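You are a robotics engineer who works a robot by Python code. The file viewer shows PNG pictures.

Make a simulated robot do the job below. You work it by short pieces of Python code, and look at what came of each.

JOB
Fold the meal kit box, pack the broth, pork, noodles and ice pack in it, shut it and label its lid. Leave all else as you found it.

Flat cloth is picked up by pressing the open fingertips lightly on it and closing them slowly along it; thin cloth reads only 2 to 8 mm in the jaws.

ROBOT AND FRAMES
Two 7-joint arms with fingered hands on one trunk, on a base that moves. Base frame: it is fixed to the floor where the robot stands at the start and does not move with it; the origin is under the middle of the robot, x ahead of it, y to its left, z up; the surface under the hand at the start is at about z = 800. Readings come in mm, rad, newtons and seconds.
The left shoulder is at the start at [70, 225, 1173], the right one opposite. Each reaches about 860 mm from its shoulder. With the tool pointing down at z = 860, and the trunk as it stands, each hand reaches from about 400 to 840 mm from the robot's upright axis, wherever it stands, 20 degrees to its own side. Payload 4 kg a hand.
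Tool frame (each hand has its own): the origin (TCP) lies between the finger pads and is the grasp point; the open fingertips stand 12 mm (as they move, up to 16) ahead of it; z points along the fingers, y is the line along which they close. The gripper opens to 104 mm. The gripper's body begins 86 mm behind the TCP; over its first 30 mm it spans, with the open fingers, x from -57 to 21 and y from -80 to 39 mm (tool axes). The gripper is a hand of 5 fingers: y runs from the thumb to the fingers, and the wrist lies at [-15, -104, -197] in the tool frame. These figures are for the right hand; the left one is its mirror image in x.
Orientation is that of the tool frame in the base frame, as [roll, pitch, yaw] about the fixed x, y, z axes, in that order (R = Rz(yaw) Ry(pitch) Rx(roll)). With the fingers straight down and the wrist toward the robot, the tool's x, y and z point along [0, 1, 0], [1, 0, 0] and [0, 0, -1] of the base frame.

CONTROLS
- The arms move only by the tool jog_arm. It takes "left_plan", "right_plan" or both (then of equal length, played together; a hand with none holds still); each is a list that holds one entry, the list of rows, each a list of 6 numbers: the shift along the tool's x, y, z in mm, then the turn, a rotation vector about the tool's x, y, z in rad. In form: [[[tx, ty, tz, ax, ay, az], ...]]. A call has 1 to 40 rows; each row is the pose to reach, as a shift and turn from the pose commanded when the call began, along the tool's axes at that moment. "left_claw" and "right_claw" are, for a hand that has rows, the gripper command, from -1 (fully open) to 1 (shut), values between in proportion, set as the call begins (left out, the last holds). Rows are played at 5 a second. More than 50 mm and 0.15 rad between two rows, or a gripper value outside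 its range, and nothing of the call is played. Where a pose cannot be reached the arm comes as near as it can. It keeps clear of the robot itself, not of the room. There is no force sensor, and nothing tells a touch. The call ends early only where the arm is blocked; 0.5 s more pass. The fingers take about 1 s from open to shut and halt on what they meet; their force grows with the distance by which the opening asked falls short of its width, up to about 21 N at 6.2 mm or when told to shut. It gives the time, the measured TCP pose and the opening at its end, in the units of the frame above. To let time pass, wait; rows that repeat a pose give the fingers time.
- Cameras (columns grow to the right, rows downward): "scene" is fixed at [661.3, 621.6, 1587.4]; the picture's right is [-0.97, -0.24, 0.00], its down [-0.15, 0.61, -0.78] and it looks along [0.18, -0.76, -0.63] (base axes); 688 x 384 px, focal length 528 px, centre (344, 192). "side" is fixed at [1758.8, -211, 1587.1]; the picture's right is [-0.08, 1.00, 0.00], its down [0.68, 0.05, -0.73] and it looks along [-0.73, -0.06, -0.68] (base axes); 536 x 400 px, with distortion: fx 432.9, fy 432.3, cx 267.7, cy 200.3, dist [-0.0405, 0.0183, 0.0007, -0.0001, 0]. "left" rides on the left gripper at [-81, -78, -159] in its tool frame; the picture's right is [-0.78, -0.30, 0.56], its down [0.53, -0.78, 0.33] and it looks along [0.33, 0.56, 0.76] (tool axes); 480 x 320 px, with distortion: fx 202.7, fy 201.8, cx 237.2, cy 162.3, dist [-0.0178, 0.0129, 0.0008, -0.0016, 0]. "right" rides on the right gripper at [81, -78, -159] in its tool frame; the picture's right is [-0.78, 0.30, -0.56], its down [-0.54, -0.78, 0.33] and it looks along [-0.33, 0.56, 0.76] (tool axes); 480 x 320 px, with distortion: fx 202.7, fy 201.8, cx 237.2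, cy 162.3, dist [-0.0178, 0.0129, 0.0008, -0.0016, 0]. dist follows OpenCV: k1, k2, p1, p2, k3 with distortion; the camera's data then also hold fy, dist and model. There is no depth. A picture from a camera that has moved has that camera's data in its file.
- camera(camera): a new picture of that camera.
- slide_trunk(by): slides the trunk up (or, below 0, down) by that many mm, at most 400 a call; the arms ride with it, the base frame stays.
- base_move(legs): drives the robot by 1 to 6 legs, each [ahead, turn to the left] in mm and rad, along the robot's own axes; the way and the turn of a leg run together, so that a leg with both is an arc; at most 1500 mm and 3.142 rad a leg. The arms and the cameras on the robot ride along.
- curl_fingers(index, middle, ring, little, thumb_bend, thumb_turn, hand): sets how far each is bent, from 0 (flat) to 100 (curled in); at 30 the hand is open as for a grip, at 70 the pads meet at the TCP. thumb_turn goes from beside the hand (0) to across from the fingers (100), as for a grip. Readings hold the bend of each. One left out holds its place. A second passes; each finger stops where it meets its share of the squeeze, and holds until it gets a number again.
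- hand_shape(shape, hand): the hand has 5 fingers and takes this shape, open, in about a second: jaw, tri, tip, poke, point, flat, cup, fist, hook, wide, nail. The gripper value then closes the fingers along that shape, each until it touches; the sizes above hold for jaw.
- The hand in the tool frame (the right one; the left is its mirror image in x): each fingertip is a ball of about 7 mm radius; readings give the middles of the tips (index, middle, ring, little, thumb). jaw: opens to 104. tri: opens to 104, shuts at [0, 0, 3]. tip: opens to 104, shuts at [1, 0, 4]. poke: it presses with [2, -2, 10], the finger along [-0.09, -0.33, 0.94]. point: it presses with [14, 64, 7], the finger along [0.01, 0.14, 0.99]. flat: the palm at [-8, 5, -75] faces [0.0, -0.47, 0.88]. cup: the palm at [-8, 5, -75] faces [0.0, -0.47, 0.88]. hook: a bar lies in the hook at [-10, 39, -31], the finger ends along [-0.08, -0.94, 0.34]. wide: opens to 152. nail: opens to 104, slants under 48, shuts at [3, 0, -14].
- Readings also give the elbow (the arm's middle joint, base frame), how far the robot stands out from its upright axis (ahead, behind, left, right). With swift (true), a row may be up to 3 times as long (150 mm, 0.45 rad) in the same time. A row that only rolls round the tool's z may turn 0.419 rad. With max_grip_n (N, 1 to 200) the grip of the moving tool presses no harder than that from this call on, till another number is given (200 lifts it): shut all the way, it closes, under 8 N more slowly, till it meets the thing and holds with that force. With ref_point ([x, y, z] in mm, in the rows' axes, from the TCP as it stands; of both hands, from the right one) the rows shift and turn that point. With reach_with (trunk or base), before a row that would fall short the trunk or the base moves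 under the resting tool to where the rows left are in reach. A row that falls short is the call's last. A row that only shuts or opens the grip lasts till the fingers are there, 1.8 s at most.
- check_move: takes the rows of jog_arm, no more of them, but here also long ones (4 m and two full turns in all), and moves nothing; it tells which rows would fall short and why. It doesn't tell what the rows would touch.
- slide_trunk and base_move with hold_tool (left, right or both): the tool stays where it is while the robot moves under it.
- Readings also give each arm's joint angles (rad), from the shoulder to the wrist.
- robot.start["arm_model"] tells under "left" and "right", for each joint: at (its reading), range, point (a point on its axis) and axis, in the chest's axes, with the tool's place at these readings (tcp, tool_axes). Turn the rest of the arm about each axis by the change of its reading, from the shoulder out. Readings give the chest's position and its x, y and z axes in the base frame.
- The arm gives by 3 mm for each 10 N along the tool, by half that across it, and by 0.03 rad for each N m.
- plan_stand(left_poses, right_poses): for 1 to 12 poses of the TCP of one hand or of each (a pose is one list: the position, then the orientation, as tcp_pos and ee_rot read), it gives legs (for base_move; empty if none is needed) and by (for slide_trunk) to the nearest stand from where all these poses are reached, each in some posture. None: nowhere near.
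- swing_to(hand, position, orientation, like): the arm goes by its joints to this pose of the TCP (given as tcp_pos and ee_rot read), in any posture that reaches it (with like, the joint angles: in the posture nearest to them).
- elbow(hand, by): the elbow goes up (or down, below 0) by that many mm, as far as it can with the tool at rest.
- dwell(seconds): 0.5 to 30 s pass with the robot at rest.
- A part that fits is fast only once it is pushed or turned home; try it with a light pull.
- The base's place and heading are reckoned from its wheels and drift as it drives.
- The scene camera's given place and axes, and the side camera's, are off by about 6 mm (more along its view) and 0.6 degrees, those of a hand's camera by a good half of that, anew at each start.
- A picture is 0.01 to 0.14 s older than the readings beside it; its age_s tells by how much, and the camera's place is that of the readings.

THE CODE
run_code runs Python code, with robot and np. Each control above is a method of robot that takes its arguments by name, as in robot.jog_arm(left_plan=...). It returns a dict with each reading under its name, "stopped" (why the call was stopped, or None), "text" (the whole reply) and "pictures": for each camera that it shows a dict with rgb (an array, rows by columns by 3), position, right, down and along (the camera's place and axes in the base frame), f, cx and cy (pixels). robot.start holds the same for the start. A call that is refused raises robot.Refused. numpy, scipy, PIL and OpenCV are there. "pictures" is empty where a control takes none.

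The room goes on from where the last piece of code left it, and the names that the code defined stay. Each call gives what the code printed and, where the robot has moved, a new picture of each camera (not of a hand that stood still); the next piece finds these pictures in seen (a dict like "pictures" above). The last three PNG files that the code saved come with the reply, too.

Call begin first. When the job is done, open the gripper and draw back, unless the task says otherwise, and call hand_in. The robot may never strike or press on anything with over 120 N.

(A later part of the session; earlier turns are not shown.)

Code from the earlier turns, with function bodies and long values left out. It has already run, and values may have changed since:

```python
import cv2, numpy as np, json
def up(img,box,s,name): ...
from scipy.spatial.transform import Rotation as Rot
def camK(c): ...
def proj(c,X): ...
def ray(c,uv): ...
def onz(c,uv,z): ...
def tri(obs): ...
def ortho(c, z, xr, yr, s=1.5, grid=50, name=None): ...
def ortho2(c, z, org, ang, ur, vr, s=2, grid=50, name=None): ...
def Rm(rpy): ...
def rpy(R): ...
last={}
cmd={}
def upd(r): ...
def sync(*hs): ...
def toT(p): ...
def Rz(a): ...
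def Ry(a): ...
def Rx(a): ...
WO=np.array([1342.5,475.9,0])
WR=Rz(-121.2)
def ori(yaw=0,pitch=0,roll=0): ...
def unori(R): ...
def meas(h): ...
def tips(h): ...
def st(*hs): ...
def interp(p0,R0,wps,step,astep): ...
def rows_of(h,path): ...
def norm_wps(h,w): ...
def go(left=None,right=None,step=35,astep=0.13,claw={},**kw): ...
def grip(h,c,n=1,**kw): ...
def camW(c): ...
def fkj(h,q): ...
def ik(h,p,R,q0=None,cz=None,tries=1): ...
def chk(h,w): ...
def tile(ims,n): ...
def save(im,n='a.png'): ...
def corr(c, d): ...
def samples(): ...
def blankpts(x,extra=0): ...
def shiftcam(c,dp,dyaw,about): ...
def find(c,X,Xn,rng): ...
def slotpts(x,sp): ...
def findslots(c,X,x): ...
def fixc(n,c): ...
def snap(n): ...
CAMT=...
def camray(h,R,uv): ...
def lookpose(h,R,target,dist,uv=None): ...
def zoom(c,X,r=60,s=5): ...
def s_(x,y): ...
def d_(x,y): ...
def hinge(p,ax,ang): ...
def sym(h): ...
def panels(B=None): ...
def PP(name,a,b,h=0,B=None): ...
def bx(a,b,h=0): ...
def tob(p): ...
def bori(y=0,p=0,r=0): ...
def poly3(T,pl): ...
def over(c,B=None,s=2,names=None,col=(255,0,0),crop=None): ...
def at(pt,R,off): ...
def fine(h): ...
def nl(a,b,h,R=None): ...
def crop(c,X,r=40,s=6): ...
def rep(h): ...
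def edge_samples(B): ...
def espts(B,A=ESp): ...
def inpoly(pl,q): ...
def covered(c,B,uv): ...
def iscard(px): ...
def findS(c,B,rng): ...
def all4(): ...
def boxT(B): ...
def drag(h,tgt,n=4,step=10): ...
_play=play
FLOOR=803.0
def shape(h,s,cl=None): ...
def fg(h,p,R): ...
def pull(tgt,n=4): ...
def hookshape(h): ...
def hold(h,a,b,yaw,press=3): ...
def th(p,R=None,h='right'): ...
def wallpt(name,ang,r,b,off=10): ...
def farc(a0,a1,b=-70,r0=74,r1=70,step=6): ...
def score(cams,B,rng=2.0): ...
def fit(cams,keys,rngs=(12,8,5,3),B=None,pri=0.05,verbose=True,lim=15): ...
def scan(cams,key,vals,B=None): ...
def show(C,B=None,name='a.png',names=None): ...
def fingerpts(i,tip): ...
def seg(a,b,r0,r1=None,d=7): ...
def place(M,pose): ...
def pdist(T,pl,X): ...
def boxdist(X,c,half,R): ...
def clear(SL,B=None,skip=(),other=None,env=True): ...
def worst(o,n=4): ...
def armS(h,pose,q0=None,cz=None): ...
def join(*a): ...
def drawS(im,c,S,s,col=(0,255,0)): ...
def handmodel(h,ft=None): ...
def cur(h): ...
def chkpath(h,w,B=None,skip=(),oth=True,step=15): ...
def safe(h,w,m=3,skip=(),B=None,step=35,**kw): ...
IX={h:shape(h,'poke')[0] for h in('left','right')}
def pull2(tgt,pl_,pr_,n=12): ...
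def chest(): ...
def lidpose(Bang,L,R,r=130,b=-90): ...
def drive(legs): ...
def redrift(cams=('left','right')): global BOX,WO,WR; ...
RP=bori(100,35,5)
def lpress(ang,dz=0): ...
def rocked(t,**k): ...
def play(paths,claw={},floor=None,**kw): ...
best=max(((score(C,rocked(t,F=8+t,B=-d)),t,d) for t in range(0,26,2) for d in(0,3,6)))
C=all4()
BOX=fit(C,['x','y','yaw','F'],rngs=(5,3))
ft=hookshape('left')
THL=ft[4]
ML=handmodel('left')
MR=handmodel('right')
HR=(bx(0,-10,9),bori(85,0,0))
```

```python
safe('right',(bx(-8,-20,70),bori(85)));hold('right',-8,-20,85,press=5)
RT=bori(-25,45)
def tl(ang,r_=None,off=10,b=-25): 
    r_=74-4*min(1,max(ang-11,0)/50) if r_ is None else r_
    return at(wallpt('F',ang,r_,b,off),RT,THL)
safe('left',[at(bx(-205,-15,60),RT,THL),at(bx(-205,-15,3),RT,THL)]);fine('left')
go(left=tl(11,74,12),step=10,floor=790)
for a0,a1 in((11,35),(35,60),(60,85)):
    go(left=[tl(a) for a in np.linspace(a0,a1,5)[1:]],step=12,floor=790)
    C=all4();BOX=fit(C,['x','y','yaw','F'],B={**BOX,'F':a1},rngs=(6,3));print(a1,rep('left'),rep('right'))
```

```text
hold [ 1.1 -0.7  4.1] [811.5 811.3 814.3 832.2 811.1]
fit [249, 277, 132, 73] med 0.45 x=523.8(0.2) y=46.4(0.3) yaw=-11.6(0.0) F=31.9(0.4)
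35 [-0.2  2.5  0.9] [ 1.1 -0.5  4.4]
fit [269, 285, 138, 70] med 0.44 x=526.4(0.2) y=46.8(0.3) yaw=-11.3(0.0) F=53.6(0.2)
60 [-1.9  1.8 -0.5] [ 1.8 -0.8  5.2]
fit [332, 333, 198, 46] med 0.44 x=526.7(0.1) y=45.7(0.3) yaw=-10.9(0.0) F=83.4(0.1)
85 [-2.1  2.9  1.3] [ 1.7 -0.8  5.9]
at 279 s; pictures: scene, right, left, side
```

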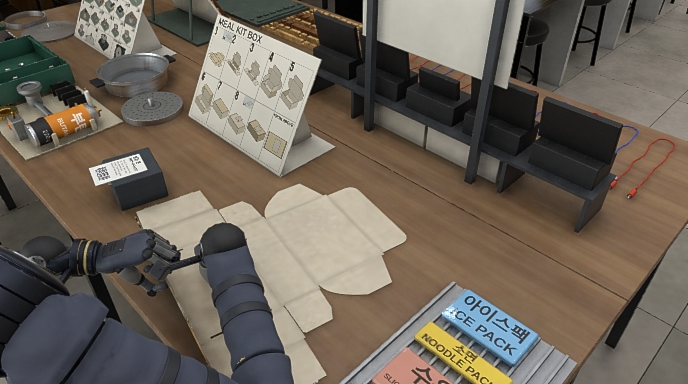

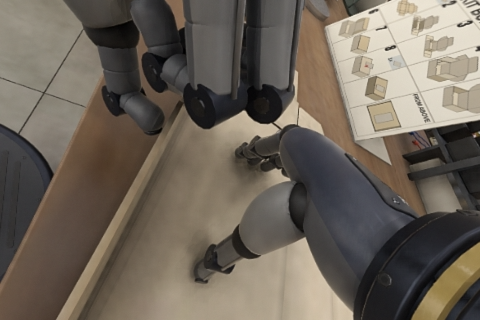

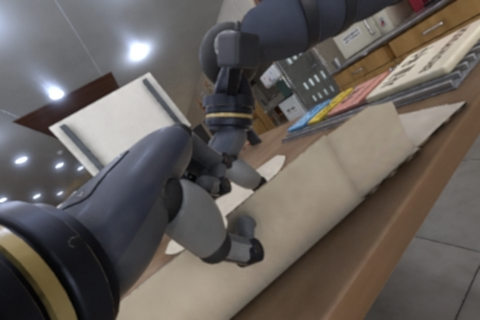

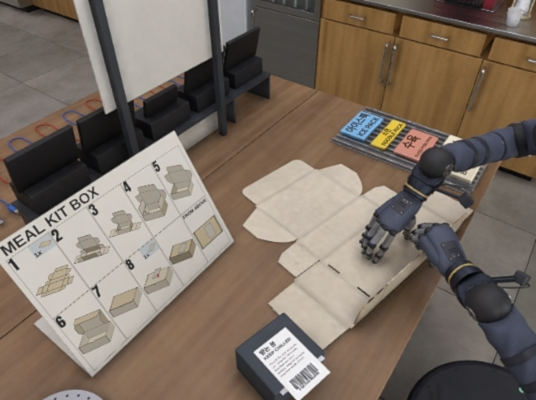

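```python
go(left=[tl(a) for a in(75,65,55,45)],step=12)
C=all4();BOX=scan(C,'F',np.arange(45,90,2));BOX=fit(C,['x','y','yaw','F'],rngs=(5,3))
```

```text
fit [264, 286, 142, 78] med 0.44 x=527.6(0.2) y=45.3(0.3) yaw=-10.5(0.0) F=47.4(0.3)
at 281 s; pictures: scene, left, side
```

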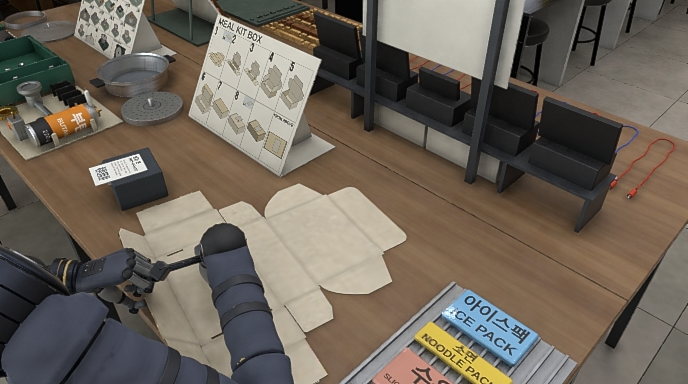

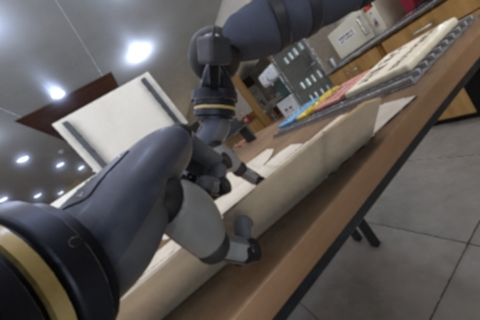

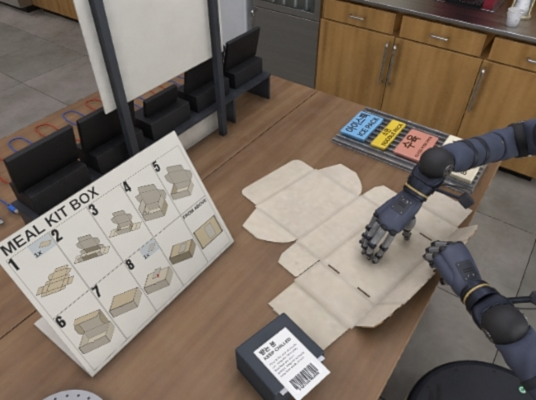

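```python
go(left=[cmd['left'][0]+[-30,0,0],cmd['left'][0]+[-50,0,60]])
C=all4();BOX=fit(C,['x','y','yaw','F'],rngs=(5,3))
IX['left']=shape('left','poke')[0];ML=handmodel('left')
go(right=cmd['right'][0]+[0,0,25]);hold('right',30,-20,85,press=5)
def fp(ang,r_=68,b=-25,off=8.5):
    pitch=np.interp(ang,[45,90,145],[62,40,15]);return fg('left',wallpt('F',ang,r_,b,off),bori(-20,pitch))
for ang in(45,60,90,125,145,155):
    print(ang,ik('left',*fp(ang))[0],worst(clear(place(ML,fp(ang)),{**BOX,'F':ang},other=cur('right')),4))
```

```text
fit [286, 300, 172, 87] med 0.45 x=527.9(0.2) y=45.3(0.3) yaw=-10.6(0.0) F=47.2(0.2)
hold [-1.4  0.6  4.9] [812.7 811.2 815.5 833.4 811.6]
45 0.0 index3/F:-0 index2/F:3 middle3/F:12 middle2/F:12
60 0.0 index3/F:0 index2/F:6 middle3/F:14 middle2/F:14
90 0.0 index3/F:-0 index2/F:10 middle3/F:18 middle2/F:18
125 0.0 index3/F:-0 index2/F:15 middle3/F:25 middle2/F:25
145 0.0 index3/F:-0 ring1/other:8 ring2/other:9 middle1/other:9
155 0.0 index3/F:0 ring1/other:3 middle1/other:5 ring2/other:5
at 288 s; pictures: scene, right, left, side
```

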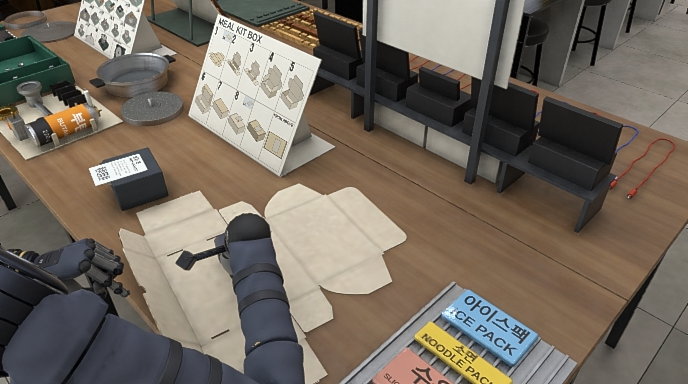

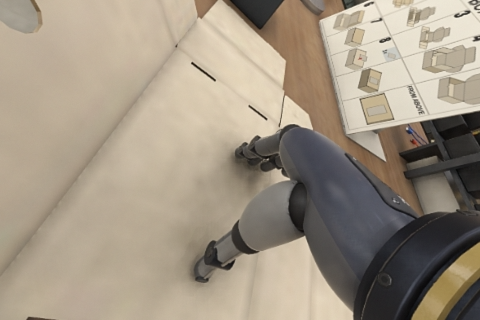

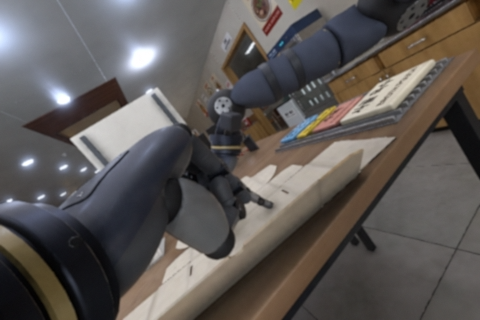

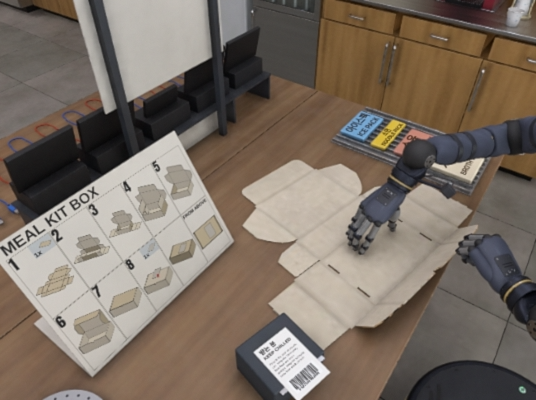

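```python
safe('left',fp(38,72),m=2);fine('left')
def sweep(h,f,a0,a1,d=6,**k):
    n=max(1,int(np.ceil(abs(a1-a0)/d)));play({h:interp(*cmd[h],[f(a) for a in np.linspace(a0,a1,n+1)[1:]],20,0.13)},**k)
sweep('left',fp,38,125)
C=all4();BOX=fit(C,['x','y','yaw','F'],B={**BOX,'F':123},rngs=(6,3));print(rep('left'),rep('right'))
sweep('left',fp,125,60,d=10)
C=all4();BOX=scan(C,'F',np.arange(60,110,2));BOX=fit(C,['x','y','yaw','F'],rngs=(5,3))
```

```text
fit [311, 358, 205, 99] med 0.48 x=529.5(0.1) y=44.5(0.3) yaw=-10.0(0.0) F=93.0(13.3)
[ 1.5 -0.6  0.8] [0.9 0.5 3.6]
fit [381, 383, 161, 66] med 0.38 x=529.2(0.1) y=46.0(0.3) yaw=-10.0(0.0) F=82.8(0.4)
at 303 s; pictures: scene, right, left, side
```

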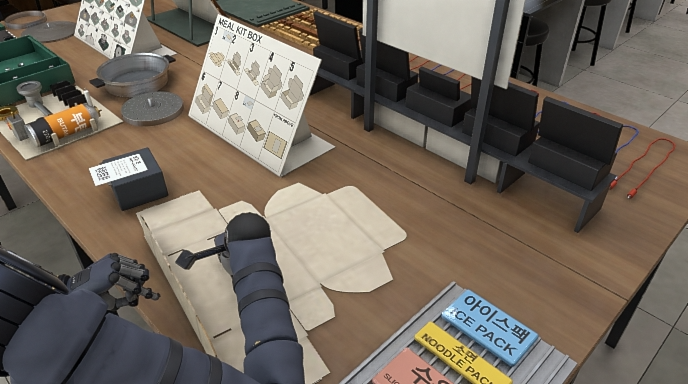

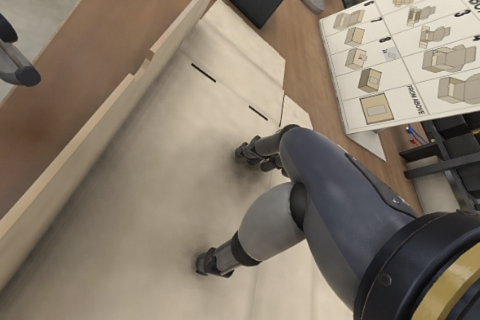

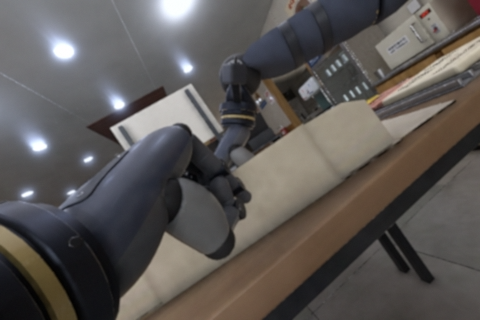

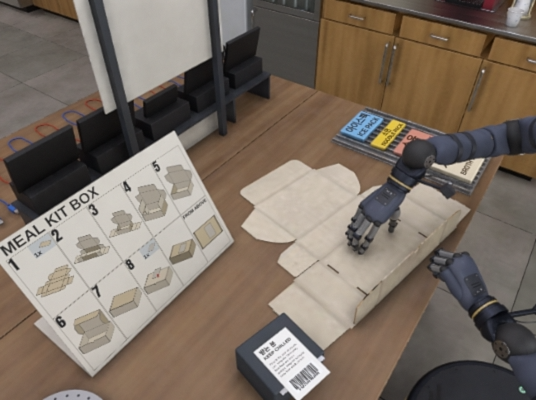

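```python
safe('left',cmd['left'][0]+[-20,10,90]);safe('right',cmd['right'][0]+[0,-20,130]);
safe('right',((560,-230,1000),bori(70,10,0)))
shape('right','point');upd(robot.curl_fingers(index=0,hand='right'));upd(robot.dwell(seconds=1))
MR=handmodel('right');IXR=np.array(last['right_fingertips'][0])
shape('left','jaw',0.0);ML=handmodel('left');print(last['left_fingertips'],last['left_grip_width'])
C=all4();BOX=fit(C,['x','y','yaw','F'],rngs=(5,3))
def lifted(t,**k):
    B={**BOX,**k,'tp':t}
    p=bx(397,0);q=PP('base',397,0,0,B);B['x']+=p[0]-q[0];B['y']+=p[1]-q[1];B['z']+=p[2]-q[2];return B
RG=bori(0,10,0)
def pinchF(B): return (PP('F',-82-58,45,0,B),RG)
for t in(0,15,32): print(t,pinchF(lifted(t))[0].round(),ik('left',*pinchF(lifted(t))))
for a_,b_ in((140,-235),(140,-160),(140,-90)):
    pose=at(bx(a_,b_,102),RP,IXR);e,q,A=armS('right',pose,q0=[0.78,0.98,-0.98,0.47,2.62,-1.75,-2])
    print(a_,b_,e,q,worst(clear(join(place(MR,pose),A),lifted(32,B=3,L=3,T=3)),5))
print(worst(clear(join(place(MR,at(bx(140,-235,102),RP,IXR))),lifted(18)),3))
```

```text
[[-6.2, 33.7, 4.2], [10.5, 33.2, 3.8], [27.0, 33.7, 0.0], [42.9, 36.5, -12.5], [-0.2, -32.6, 3.8]] 50.8
fit [322, 377, 224, 224] med 0.53 x=528.9(0.1) y=43.3(0.2) yaw=-9.8(0.0) F=82.2(0.2)
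0 [448. 103. 859.] (np.float64(0.0), array([ 0.01, -0.02, -0.74,  2.23, -0.18, -1.44,  0.17]), array([[  82.,  239.,  856.],
       [ 316.,  141., 1036.]]))
15 [479.  98. 984.] (np.float64(0.0), array([ 0.33, -0.27, -0.68,  2.25, -0.16, -1.86,  0.11]), array([[ 200.,  197.,  893.],
       [ 347.,  136., 1160.]]))
32 [ 551.   85. 1109.] (np.float64(0.0), array([ 1.  , -0.19, -0.69,  1.93,  0.32, -1.98,  0.51]), array([[ 345.,  277., 1025.],
       [ 418.,  123., 1285.]]))
140 -235 0.0 [ 0.6   1.14 -0.96  0.78  2.74 -1.6  -1.99] thumb1/packs:7 thumb2/packs:8 ring2/packs:9 ring3/packs:9 middle3/packs:12
140 -160 0.0 [ 0.62  1.12 -0.97  0.97  2.72 -1.4  -1.9 ] wrist/packs:28 index1/BR:31 index2/BR:32 middle1/BR:35 ring1/BR:37
140 -90 0.0 [ 0.67  1.05 -0.98  1.07  2.66 -1.25 -1.82] palm/BR:6 little1/WR:7 ring1/BR:7 middle1/BR:9 palm/WR:9
thumb1/packs:7 thumb2/packs:8 ring2/packs:9
at 317 s; pictures: scene, right, left, side
```

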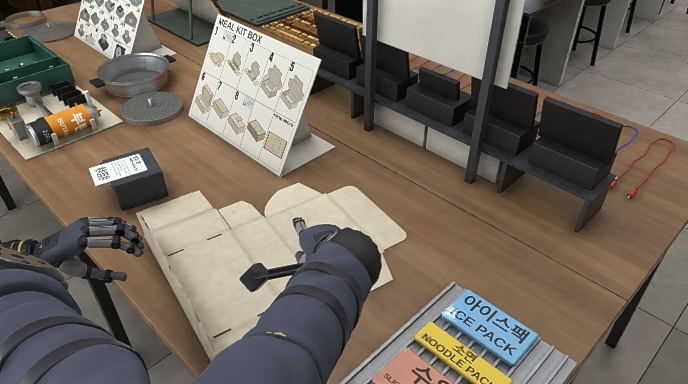

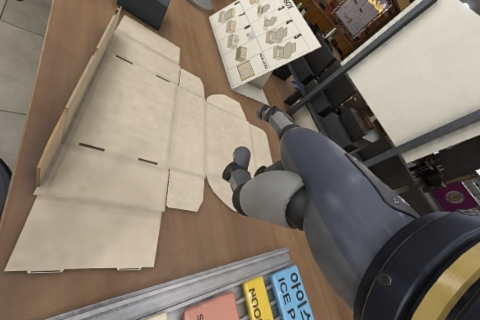

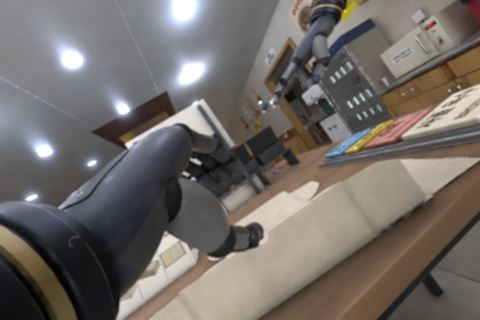

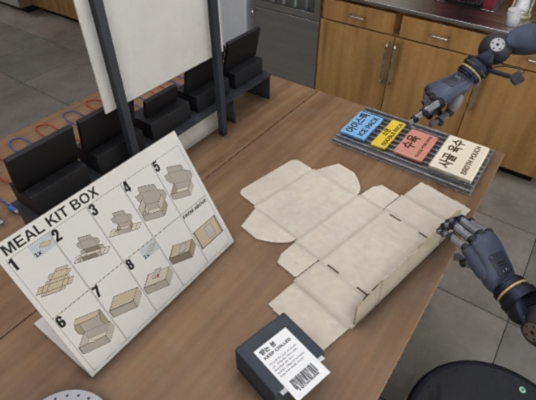

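```python
wait=at(bx(135,-240,106),RP,IXR)
safe('right',[(wait[0]+[0,0,40],RP),wait]);fine('right')
p,R=pinchF(BOX)
safe('left',[(p+[-60,0,90],R),(p+[-8,0,60],R),(p,R)]);fine('left')
grip('left',1,4);print(last['left_grip_width'],last['left_fingertips'])
def lp(t): return (pinchF(lifted(t))[0],bori(0,10+t*0.2,0))
sweep('left',lp,0,14,d=2)
C=all4();B1=fit(C,['x','y','z','yaw','tp','tr','B','L'],B=lifted(14),rngs=(12,8,5,3));print(last['left_grip_width'])
```

```text
1.9 [[-6.6, 5.3, 2.9], [9.6, 4.4, 2.8], [26.7, 3.9, 0.1], [42.0, 4.3, -12.1], [-0.6, -7.1, 2.8]]
fit [310, 325, 254, 164] med 0.23 x=553.8(0.2) y=49.4(0.3) z=898.7(0.3) yaw=-1.7(0.0) tp=13.9(0.1) tr=0.2(0.0) B=-1.3(0.4) L=2.1(0.4)
1.9
at 330 s; pictures: scene, right, left, side
```

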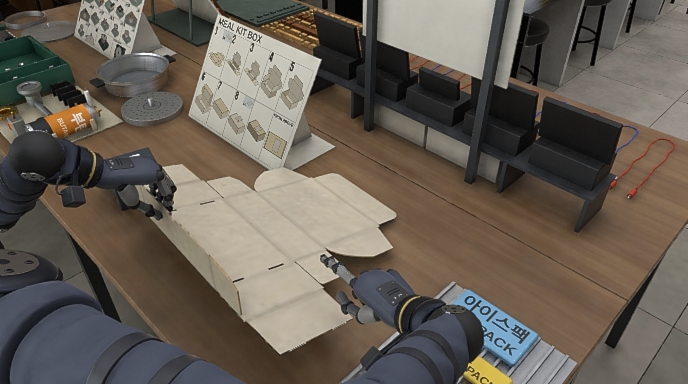

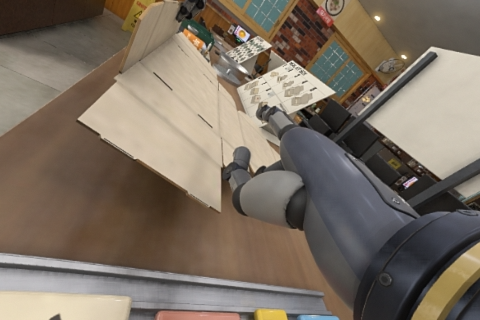

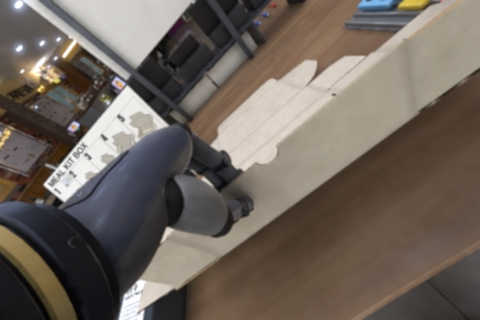

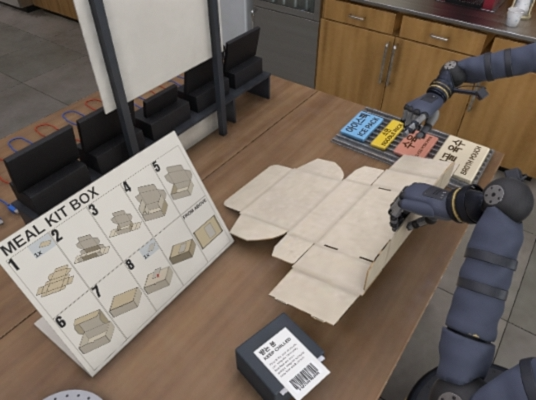

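```python
def lp(t): return (pinchF(lifted(t))[0]+[-8,0,0],bori(-8,10+t*0.2,0))
go(left=lp(14),step=5,astep=0.03)
C=all4();B1=fit(C,['x','y','z','yaw','tp','tr','B','L'],B={**lifted(14),'yaw':-7},rngs=(14,12,8,5,3))
sweep('left',lp,14,31,d=2)
C=all4();B1=fit(C,['x','y','z','yaw','tp','tr','B','L','T'],B={**lifted(31),'yaw':B1['yaw']},rngs=(14,12,8,5,3));print(last['left_grip_width']);st('left')
print(worst(chkpath('right',at(bx(135,-90,102),RP,IXR),B1)))
```

```text
fit [316, 318, 258, 168] med 0.27 x=548.0(0.1) y=54.5(0.2) z=895.4(0.2) yaw=-1.0(0.0) tp=13.1(0.1) tr=1.5(0.0) B=-1.1(0.4) L=1.6(0.4)
fit [232, 304, 143, 95] med 0.27 x=601.8(0.3) y=43.2(0.4) z=1000.3(0.3) yaw=-4.9(0.1) tp=28.6(0.2) tr=6.4(0.1) B=-1.6(0.8) L=2.4(0.8) T=0.1(0.6)
2.3
left p [ 538.6   87.2 1104.1] ori [-18.1  16.2   0.1] err [0.9 1.1 2.1] [ 0.1 -0.  -0.2] w 2.3 q [ 1.27  0.19 -0.99  2.06  0.73 -1.61  0.84]
little1/BR:-10 palm/BR:-10 ring1/BR:-9 middle1/BR:-3
at 334 s; pictures: scene, left, side
```

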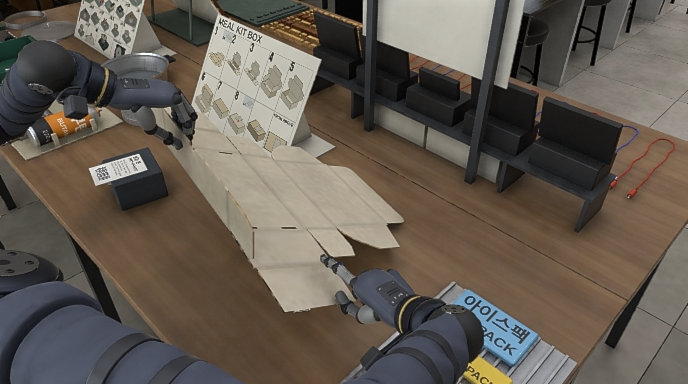

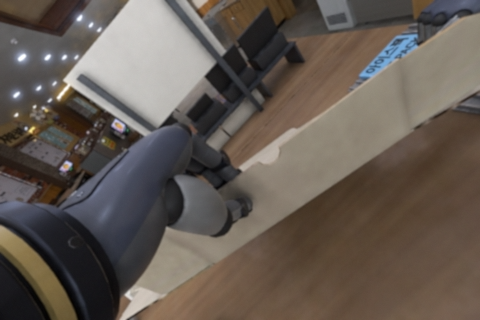

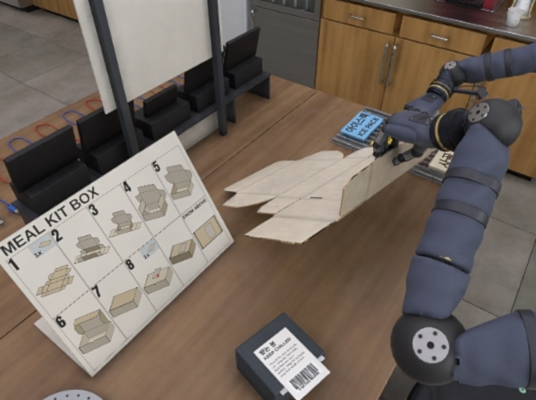

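```python
for a_,b_,h_,pt in((105,-50,95,38),(100,-50,95,42),(100,-50,85,40),(90,-50,90,40)):
    R=bori(100,pt,0);w=[at(bx(a_,-200,112),R,IXR),at(bx(a_,-130,105),R,IXR),at(bx(a_,b_,h_),R,IXR)]
    print(a_,b_,h_,pt,worst(chkpath('right',w,B1),6))
    print('    flat',worst(clear(place(MR,w[-1]),{**BOX,'z':802+h_+9}),4))
```

```text
105 -50 95 38 wrist/IR:-1 palm/IR:2 middle1/IR:2 palm/BR:5 little1/BR:7 ring1/IR:8
    flat cam/IR:-19 palm/BR:-14 middle1/BR:-12 ring1/BR:-10
100 -50 95 42 wrist/packs:4 thumb1/packs:9 palm/IR:10 middle1/IR:10 wrist/IR:11 thumb2/packs:11
    flat palm/BR:-7 middle1/BR:-6 ring1/BR:-3 index1/BR:-3
100 -50 85 40 wrist/packs:4 palm/IR:7 middle1/IR:7 ring1/IR:8 thumb1/packs:10 thumb2/packs:12
    flat palm/BR:-11 cam/IR:-11 middle1/BR:-9 ring1/BR:-7
90 -50 90 40 wrist/IR:5 palm/IR:7 ring1/IR:8 wrist/packs:9 thumb1/packs:10 thumb2/packs:12
    flat palm/BR:-11 cam/IR:-11 middle1/BR:-9 ring1/BR:-7
at 334 s; pictures: none, as the robot has not moved
```

```python
RP=bori(100,41,0)
safe('right',[at(bx(100,-200,116),RP,IXR),at(bx(100,-130,108),RP,IXR),at(bx(100,-50,95),RP,IXR)],B=B1,m=2,step=20)
p0=cmd['left'][0].copy();pf=bx(-105,45,53);RLg=cmd['left'][1]
N=14;pl=[];pr=[]
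for s in np.linspace(0,1,N+1)[1:]:
    pl.append((p0+(pf+[0,0,60]-p0)*s,RLg));pr.append(at(bx(100+60*min(1,s*1.2),-50,95),RP,IXR))
play({'left':pl,'right':pr})
C=all4();B0={**BOX,'z':802+90,'tp':-11,'x':BOX['x']+8}
B1=fit(C,['x','y','z','yaw','tp','tr','B','L'],B=B0,rngs=(20,14,12,8,5,3));show(C,B1)
```

```text
fit [65, 68, 57, 41] med 0.81 x=583.3(0.6) y=59.2(0.7) z=895.1(0.9) yaw=-9.3(0.2) tp=8.1(0.7) tr=-2.3(0.2) B=-3.7(1.3) L=37.6(1.0)
at 337 s; pictures: scene, right, left, side, a.png
```

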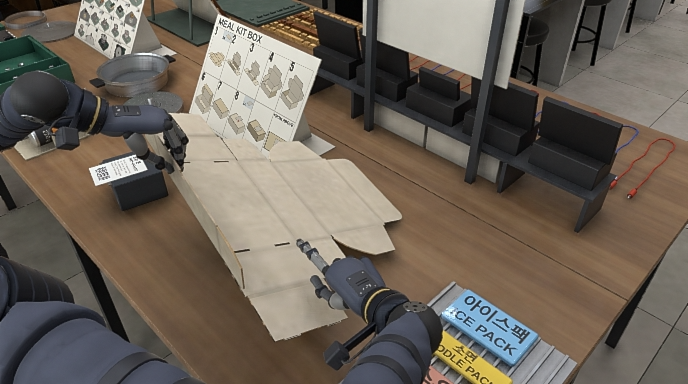

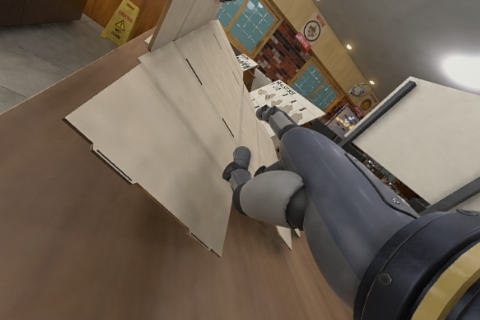

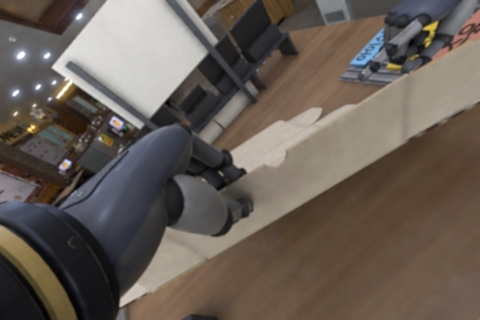

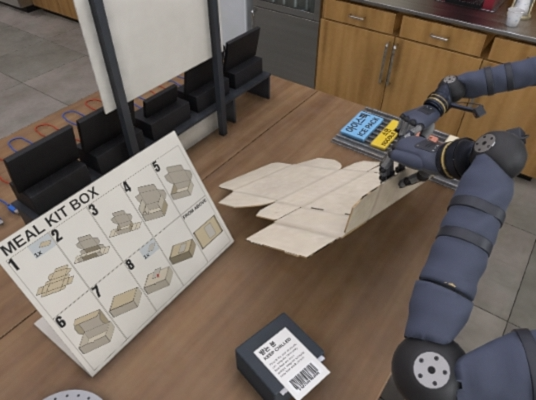

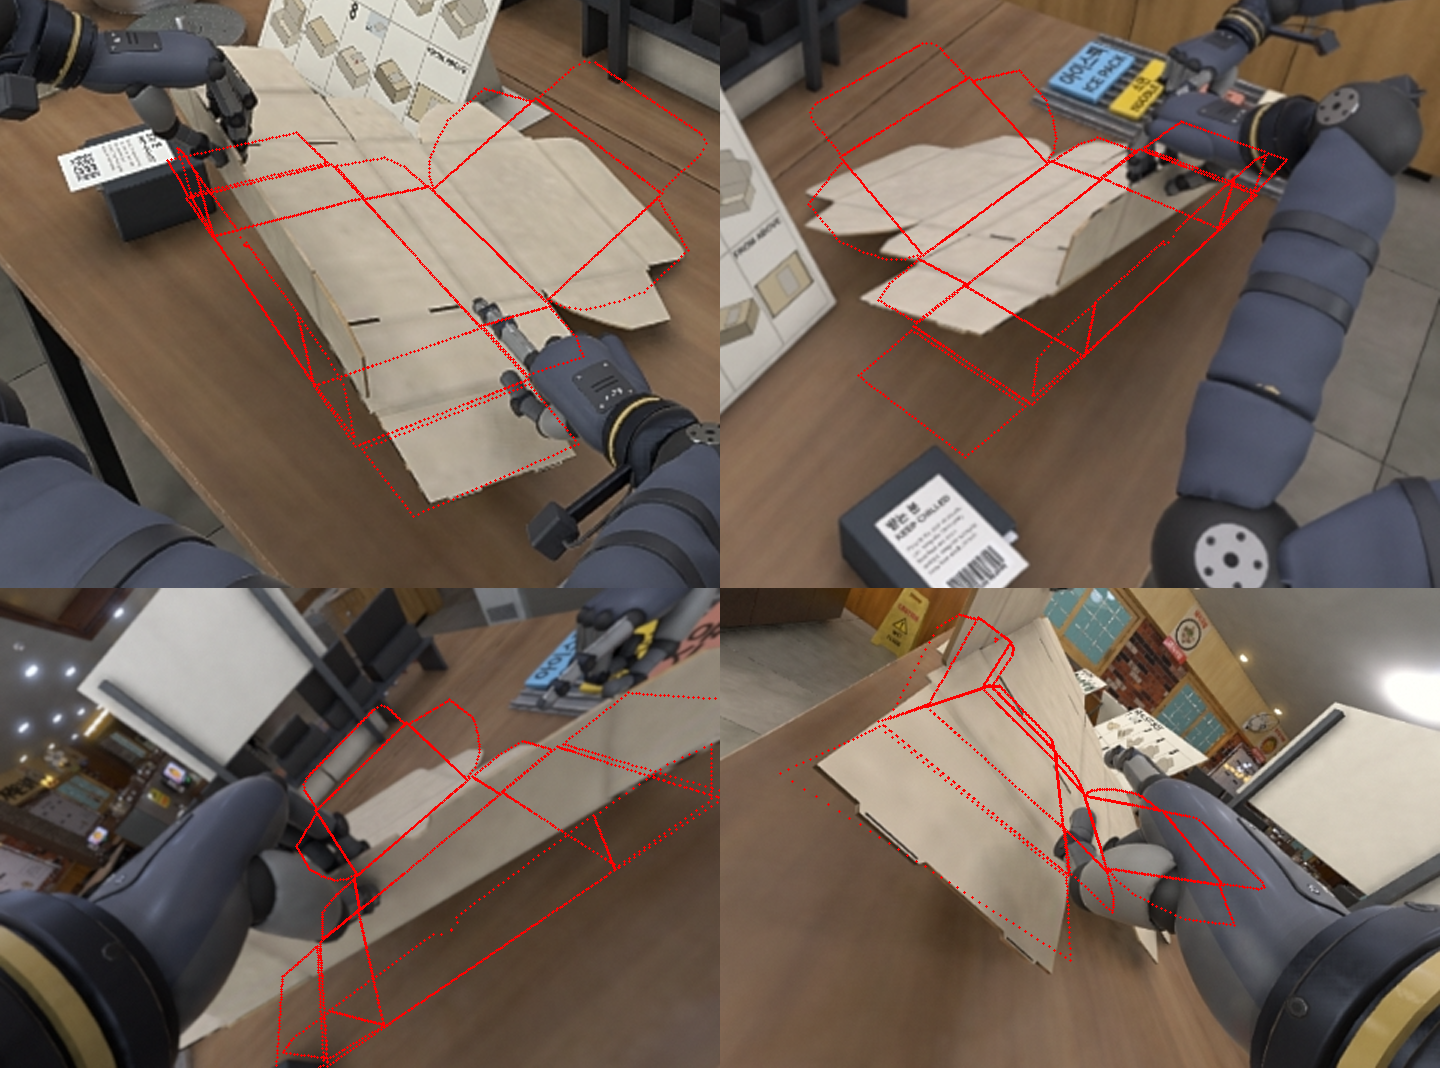

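```python
st();print(last['stopped'],last['text'][:300])
print(tob(tips('right')).round(),tob(tips('left')).round(),last['left_grip_width'])
B1=fit(C,['x','y','z','yaw','tp','tr','B','L'],B={**BOX,'x':590,'y':45,'z':950,'tp':22,'tr':14,'yaw':-5},rngs=(20,14,12,8,5,3))
```

```text
left p [ 516.    90.2 1064.4] ori [-18.1  16.3   0.1] err [ 82.9 -15.4 149.4] [ 0.  -0.1 -0.2] w 1.3 q [ 1.23  0.26 -1.07  2.17  0.68 -1.58  0.92]
right p [ 600.1 -206.9  912.6] ori [79.1 31.4  0.3] err [ -89.7 -116.4   97.4] [ -9.6   1.1 -10.9] w 50.0 q [ 2.08  1.66 -2.49  1.66  2.88 -0.92 -1.8 ]
None taken
[[ 103. -164.  182.]
 [ 122. -271.  156.]
 [ 138. -276.  160.]
 [ 149. -278.  162.]
 [  95. -222.  149.]] [[-15.  35. 260.]
 [-14.  54. 262.]
 [-15.  71. 264.]
 [-14.  86. 276.]
 [-28.  44. 258.]] 1.3
fit [261, 307, 188, 173] med 0.33 x=586.5(0.2) y=46.8(0.3) z=964.5(0.3) yaw=-3.4(0.1) tp=23.1(0.1) tr=11.9(0.1) B=4.7(0.5) L=-2.9(0.5)
at 337 s; pictures: none, as the robot has not moved
```

```python
_play2=play
def play(paths,claw={},tol=10,**kw):
    _play2(paths,claw,**kw)
    for h in paths:
        p,R=meas(h);e=np.linalg.norm(p-cmd[h][0]);a=np.degrees(np.linalg.norm(Rot.from_matrix(R@cmd[h][1].T).as_rotvec()))
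        if e>tol or a>4:
            sync(*paths);raise RuntimeError(f'{h} fell short {e:.0f} mm {a:.1f} deg: '+last['text'][:200])
    return True
sync()
print(chk('right',(cmd['right'][0]+[-30,-100,90],ori(70,15,0))))
go(right=(cmd['right'][0]+[-30,-100,90],ori(70,15,0)));st('right')
pend=np.array([432,93,863.])
p0=cmd['left'][0]
go(left=[(p0+(pend-p0)*s+[-25*np.sin(np.pi*s),0,0],ori(-16,16-6*s,0)) for s in np.linspace(.1,1,10)],step=22)
C=all4();BOX=fit(C,['x','y','yaw'],B={**BOX,'x':512,'y':45,'yaw':-3},rngs=(20,12,8,5,3));B1=fit(C,['x','y','z','yaw','tp','tr','F'],rngs=(5,3))
```

```text
every row is in reach
right fingertips at the last pose, as now bent (base frame): [[848.0, 86.0, 1050.0], [764.0, 158.0, 1055.0], [750.0, 152.0, 1060.0], [740.0, 145.0, 1065.0], [814.0, 141.0, 1036.0]]
right p [ 568.2 -305.7  999.4] ori [69.5 14.8 -0.4] err [-1.9  1.2 -3.2] [-0.3 -0.3 -0.6] w 50.0 q [ 1.96  1.94 -1.84  1.81  2.23 -1.22 -1.09]
fit [320, 365, 248, 278] med 0.62 x=519.7(0.1) y=47.7(0.2) yaw=-1.1(0.0)
fit [323, 354, 247, 273] med 0.32 x=518.9(0.2) y=47.2(0.2) z=804.0(0.3) yaw=-1.1(0.0) tp=-0.3(0.1) tr=0.1(0.1) F=80.9(0.2)
at 342 s; pictures: scene, right, left, side
```

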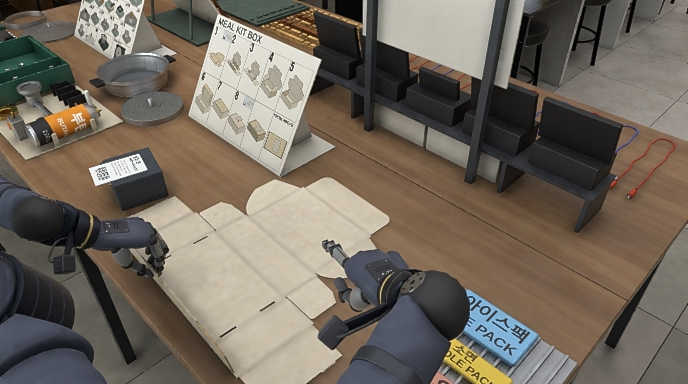

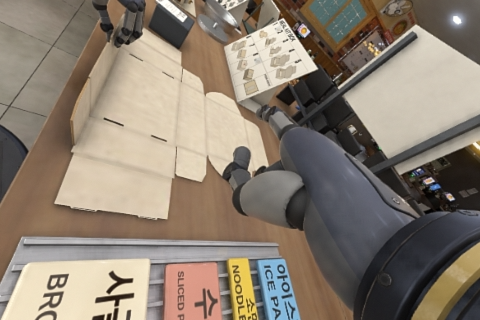

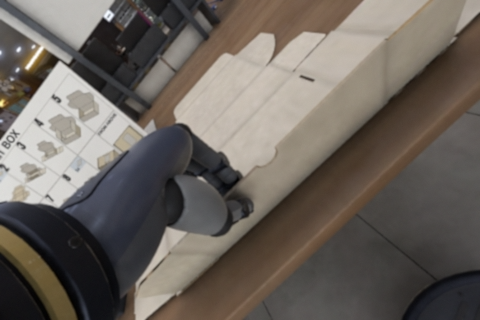

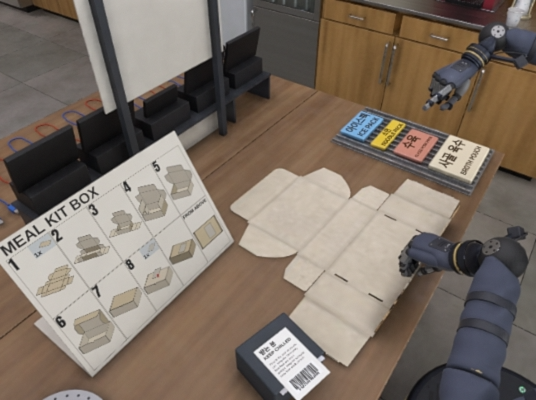

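```python
grip('left',0,3)
def pathik(h,poses,q0):
    q=q0
    for pose in poses:
        e,q,el=ik(h,*pose,q0=q);print('  ',e,q,el[0],el[1])
RP=bori(95,38,0)
path=[at(bx(105,-240,150),RP,IXR),at(bx(105,-240,105),RP,IXR),at(bx(100,-60,90),RP,IXR),at(bx(160,-60,95),RP,IXR)]+[lidpose(a,12,RP,r=110,b=-70)[0] for a in(50,90,132)]
pathik('right',path,[0.94,1.04,-1.51,0.53,-0.15,1.68,1.06])
```

```text
0.0 [ 0.96  1.3  -1.48  1.   -0.12  1.5   1.06] [ 392. -437. 1113.] [ 664. -457.  964.]
   0.0 [ 0.88  1.2  -1.49  0.86 -0.09  1.54  0.97] [ 406. -419. 1087.] [ 664. -457.  919.]
   0.0 [ 0.93  1.09 -1.5   1.25 -0.13  1.04  1.07] [ 428. -393. 1072.] [ 663. -277.  904.]
   0.0 [ 1.01  0.92 -1.5   0.92 -0.15  1.22  1.12] [ 460. -348. 1060.] [ 723. -278.  909.]
   0.0 [ 0.98  0.92 -1.5   0.89 -0.14  1.24  1.09] [ 457. -349. 1055.] [ 718. -288.  898.]
   0.0 [ 0.94  1.17 -1.5   1.37 -0.13  1.01  1.09] [ 415. -412. 1089.] [ 647. -287.  926.]
   0.0 [ 0.8   1.28 -1.52  1.61 -0.05  0.87  0.91] [ 385. -437. 1095.] [ 572. -285.  899.]
at 344 s; pictures: scene, left, side
```

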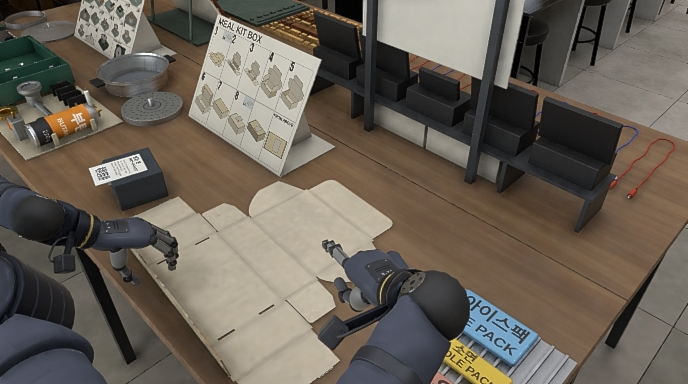

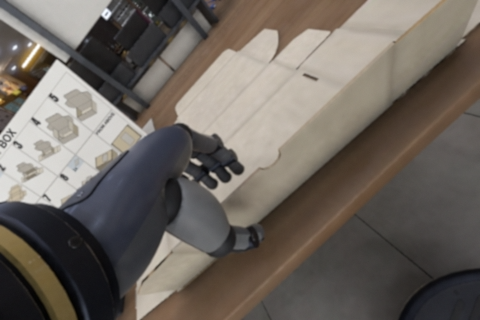

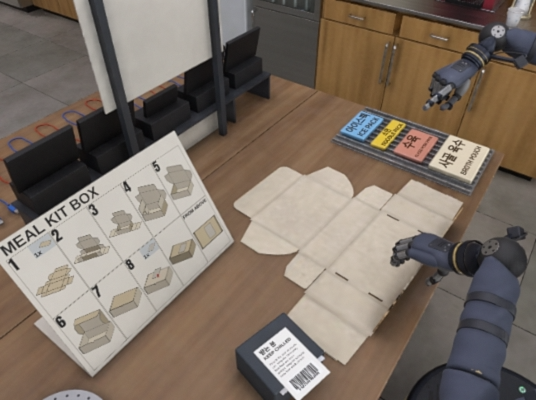

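```python
def swing(h,pose,like=None):
    k={} if like is None else dict(like=[float(x) for x in like])
    r=upd(robot.swing_to(hand=h,position=(WR@pose[0]+WO).tolist(),orientation=rpy(WR@pose[1]).tolist(),**k));sync(h);print('swing',r['stopped']);st(h)
go(right=cmd['right'][0]+[0,-20,110])
hi=at(bx(80,-270,350),RP,IXR);e,q,_=ik('right',*hi,q0=[0.96,1.3,-1.48,1,-0.12,1.5,1.06]);print(e,q)
swing('right',hi,q)
safe('right',at(bx(110,-245,108),RP,IXR));fine('right');st('right')
```

```text
0.0 [ 1.19  1.59 -1.23  1.29 -0.25  1.59  1.53]
swing None
right p [ 611.  -283.6 1072.9] ori [94.1 38.2 -0.1] err [0. 0. 0.] [0. 0. 0.] w 50.0 q [ 1.4   1.58 -1.44  1.28 -0.25  1.59  1.52]
right p [ 641.6 -259.3  830.3] ori [93.2 38.1  0.5] err [ 0.9  0.8 -1.1] [ 0.1  0.4 -0.4] w 50.0 q [ 1.    1.18 -1.68  0.82 -0.    1.56  0.95]
at 353 s; pictures: scene, right, side
```

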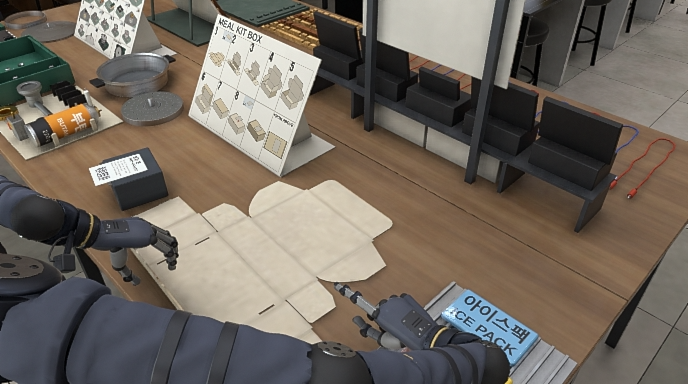

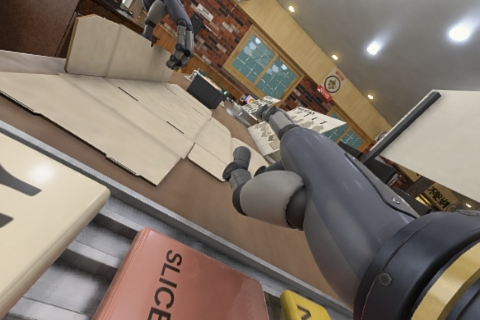

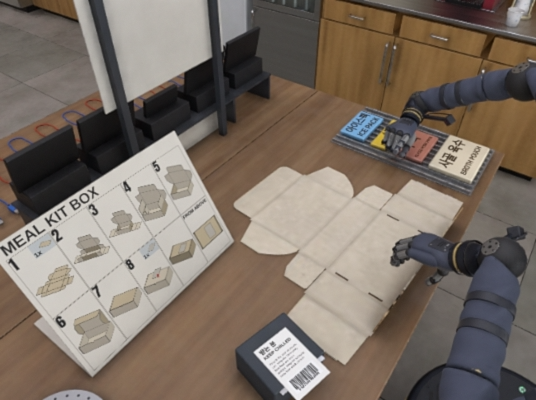

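```python
safe('left',cmd['left'][0]+[-8,0,50],m=1)
shape('left','tri',0.0)
C=all4();BOX=fit(C,['x','y','yaw','F'],rngs=(5,3))
def pinchF(B): return (PP('F',-82-54,15,0,B),bori(0,10,0))
p,R=pinchF(BOX)
safe('left',[(p+[-8,0,55],R),(p,R)],m=0);fine('left')
grip('left',1,4);print(last['left_grip_width'],last['left_fingertips'])
def lp(t): return (pinchF(lifted(t))[0]+[-8*min(1,t/6),0,0],bori(0,10+t*0.15,0))
sweep('left',lp,0,14,d=2)
C=all4();B1=fit(C,['x','y','z','yaw','tp','tr','B','L'],B=lifted(14),rngs=(14,12,8,5,3));print(last['left_grip_width'])
```

```text
fit [276, 359, 295, 233] med 0.62 x=517.3(0.1) y=44.0(0.3) yaw=-2.5(0.0) F=80.5(0.4)
0.0 [[-12.3, 2.0, 2.8], [12.9, 3.2, 2.8], [24.8, -6.8, -63.1], [35.8, -6.7, -69.1], [-1.1, -9.1, 3.1]]
fit [290, 307, 257, 235] med 0.23 x=523.7(0.2) y=46.0(0.3) z=897.8(0.2) yaw=-0.9(0.1) tp=14.0(0.1) tr=-0.0(0.0) B=-0.9(0.3) L=2.0(0.3)
0.0
at 364 s; pictures: scene, left, side
```

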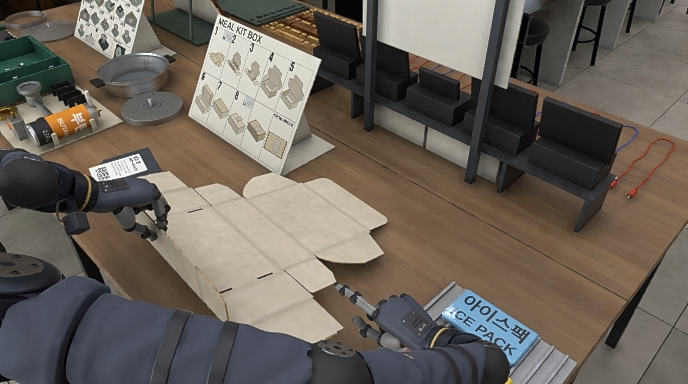

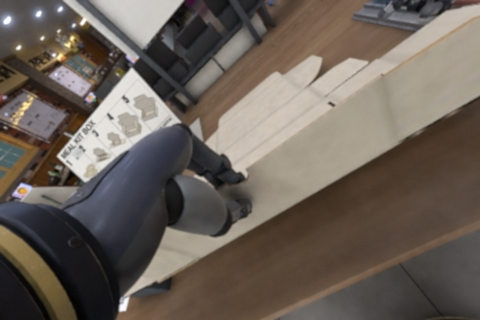

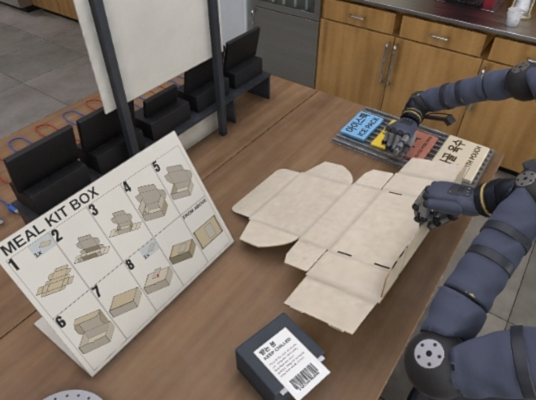

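```python
sweep('left',lp,14,32,d=2)
C=all4();B1=fit(C,['x','y','z','yaw','tp','tr','B','L','T'],B={**lifted(32),'yaw':B1['yaw']},rngs=(14,12,8,5,3));st('left')
for a_,b_,h_ in((100,-55,92),(90,-55,92),(80,-55,92)):
    w=[at(bx(a_,-190,108),RP,IXR),at(bx(a_,-130,100),RP,IXR),at(bx(a_,b_,h_),RP,IXR)]
    print(a_,b_,h_,worst(chkpath('right',w,B1),6))
```

```text
fit [279, 284, 138, 77] med 0.27 x=586.6(0.3) y=41.7(0.3) z=1007.0(0.4) yaw=-4.7(0.1) tp=31.7(0.1) tr=-0.2(0.1) B=0.2(0.5) L=0.9(0.6) T=-0.1(0.6)
left p [ 520.9   60.2 1104.6] ori [-2.3 14.8 -0.2] err [-0.5  1.7 -1.1] [-0.2  0.   0.2] w 0.0 q [ 1.62  0.13 -1.29  2.04  0.83 -1.7   1.38]
100 -55 92 thumb1/packs:14 thumb2/packs:17 palm/BR:21 wrist/packs:22 little1/BR:22 wrist/IR:27
90 -55 92 thumb1/packs:14 thumb2/packs:17 wrist/packs:22 wrist/IR:23 palm/BR:26 little1/BR:27
80 -55 92 thumb1/packs:13 thumb2/packs:15 wrist/IR:20 wrist/packs:22 ring3/packs:29 middle3/packs:29
at 366 s; pictures: scene, left, side
```

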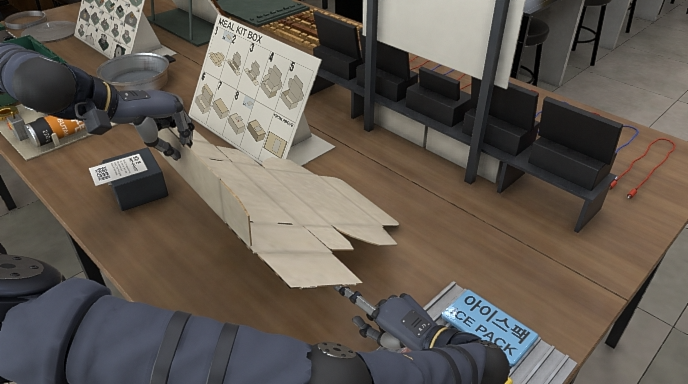

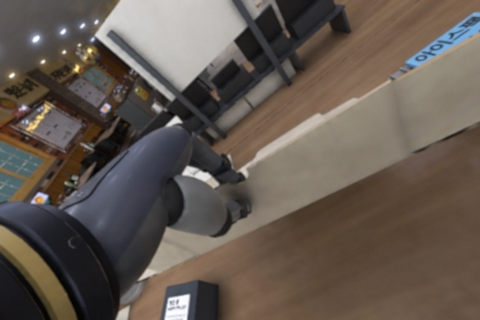

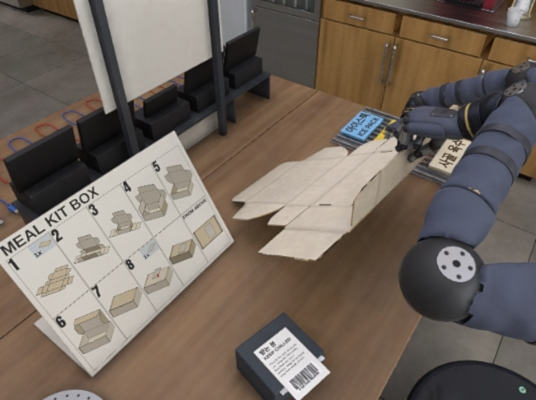

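```python
safe('right',[at(bx(105,-190,108),RP,IXR),at(bx(105,-130,100),RP,IXR),at(bx(105,-55,90),RP,IXR)],B=B1,step=20);st('right')
p0=cmd['left'][0].copy();pf=bx(-108,15,50);RLg=cmd['left'][1]
N=12;pl=[];pr=[]
for s in np.linspace(0,1,N+1)[1:]:
    pl.append((p0+(pf+[0,0,90]-p0)*s+[-25*np.sin(np.pi*s),0,0],RLg));pr.append(at(bx(105+55*s,-55,90),RP,IXR))
play({'left':pl,'right':pr})
C=all4();B0={**BOX,'z':802+100,'tp':-3,'x':BOX['x']-12}
B1=fit(C,['x','y','z','yaw','tp','tr','B','L'],B=B0,rngs=(20,14,12,8,5,3))
```

```text
right p [638.9 -77.2 814.3] ori [93.2 38.1  0.5] err [ 3.4 -1.   0.9] [ 0.1  0.4 -0.4] w 50.0 q [ 1.03  1.08 -1.65  1.23 -0.03  1.05  1.02]
fit [234, 266, 222, 30] med 0.31 x=504.7(0.2) y=54.9(0.3) z=892.9(0.3) yaw=3.6(0.1) tp=-4.2(0.2) tr=-3.3(0.1) B=-2.8(0.7) L=0.2(0.6)
at 371 s; pictures: scene, right, left, side
```

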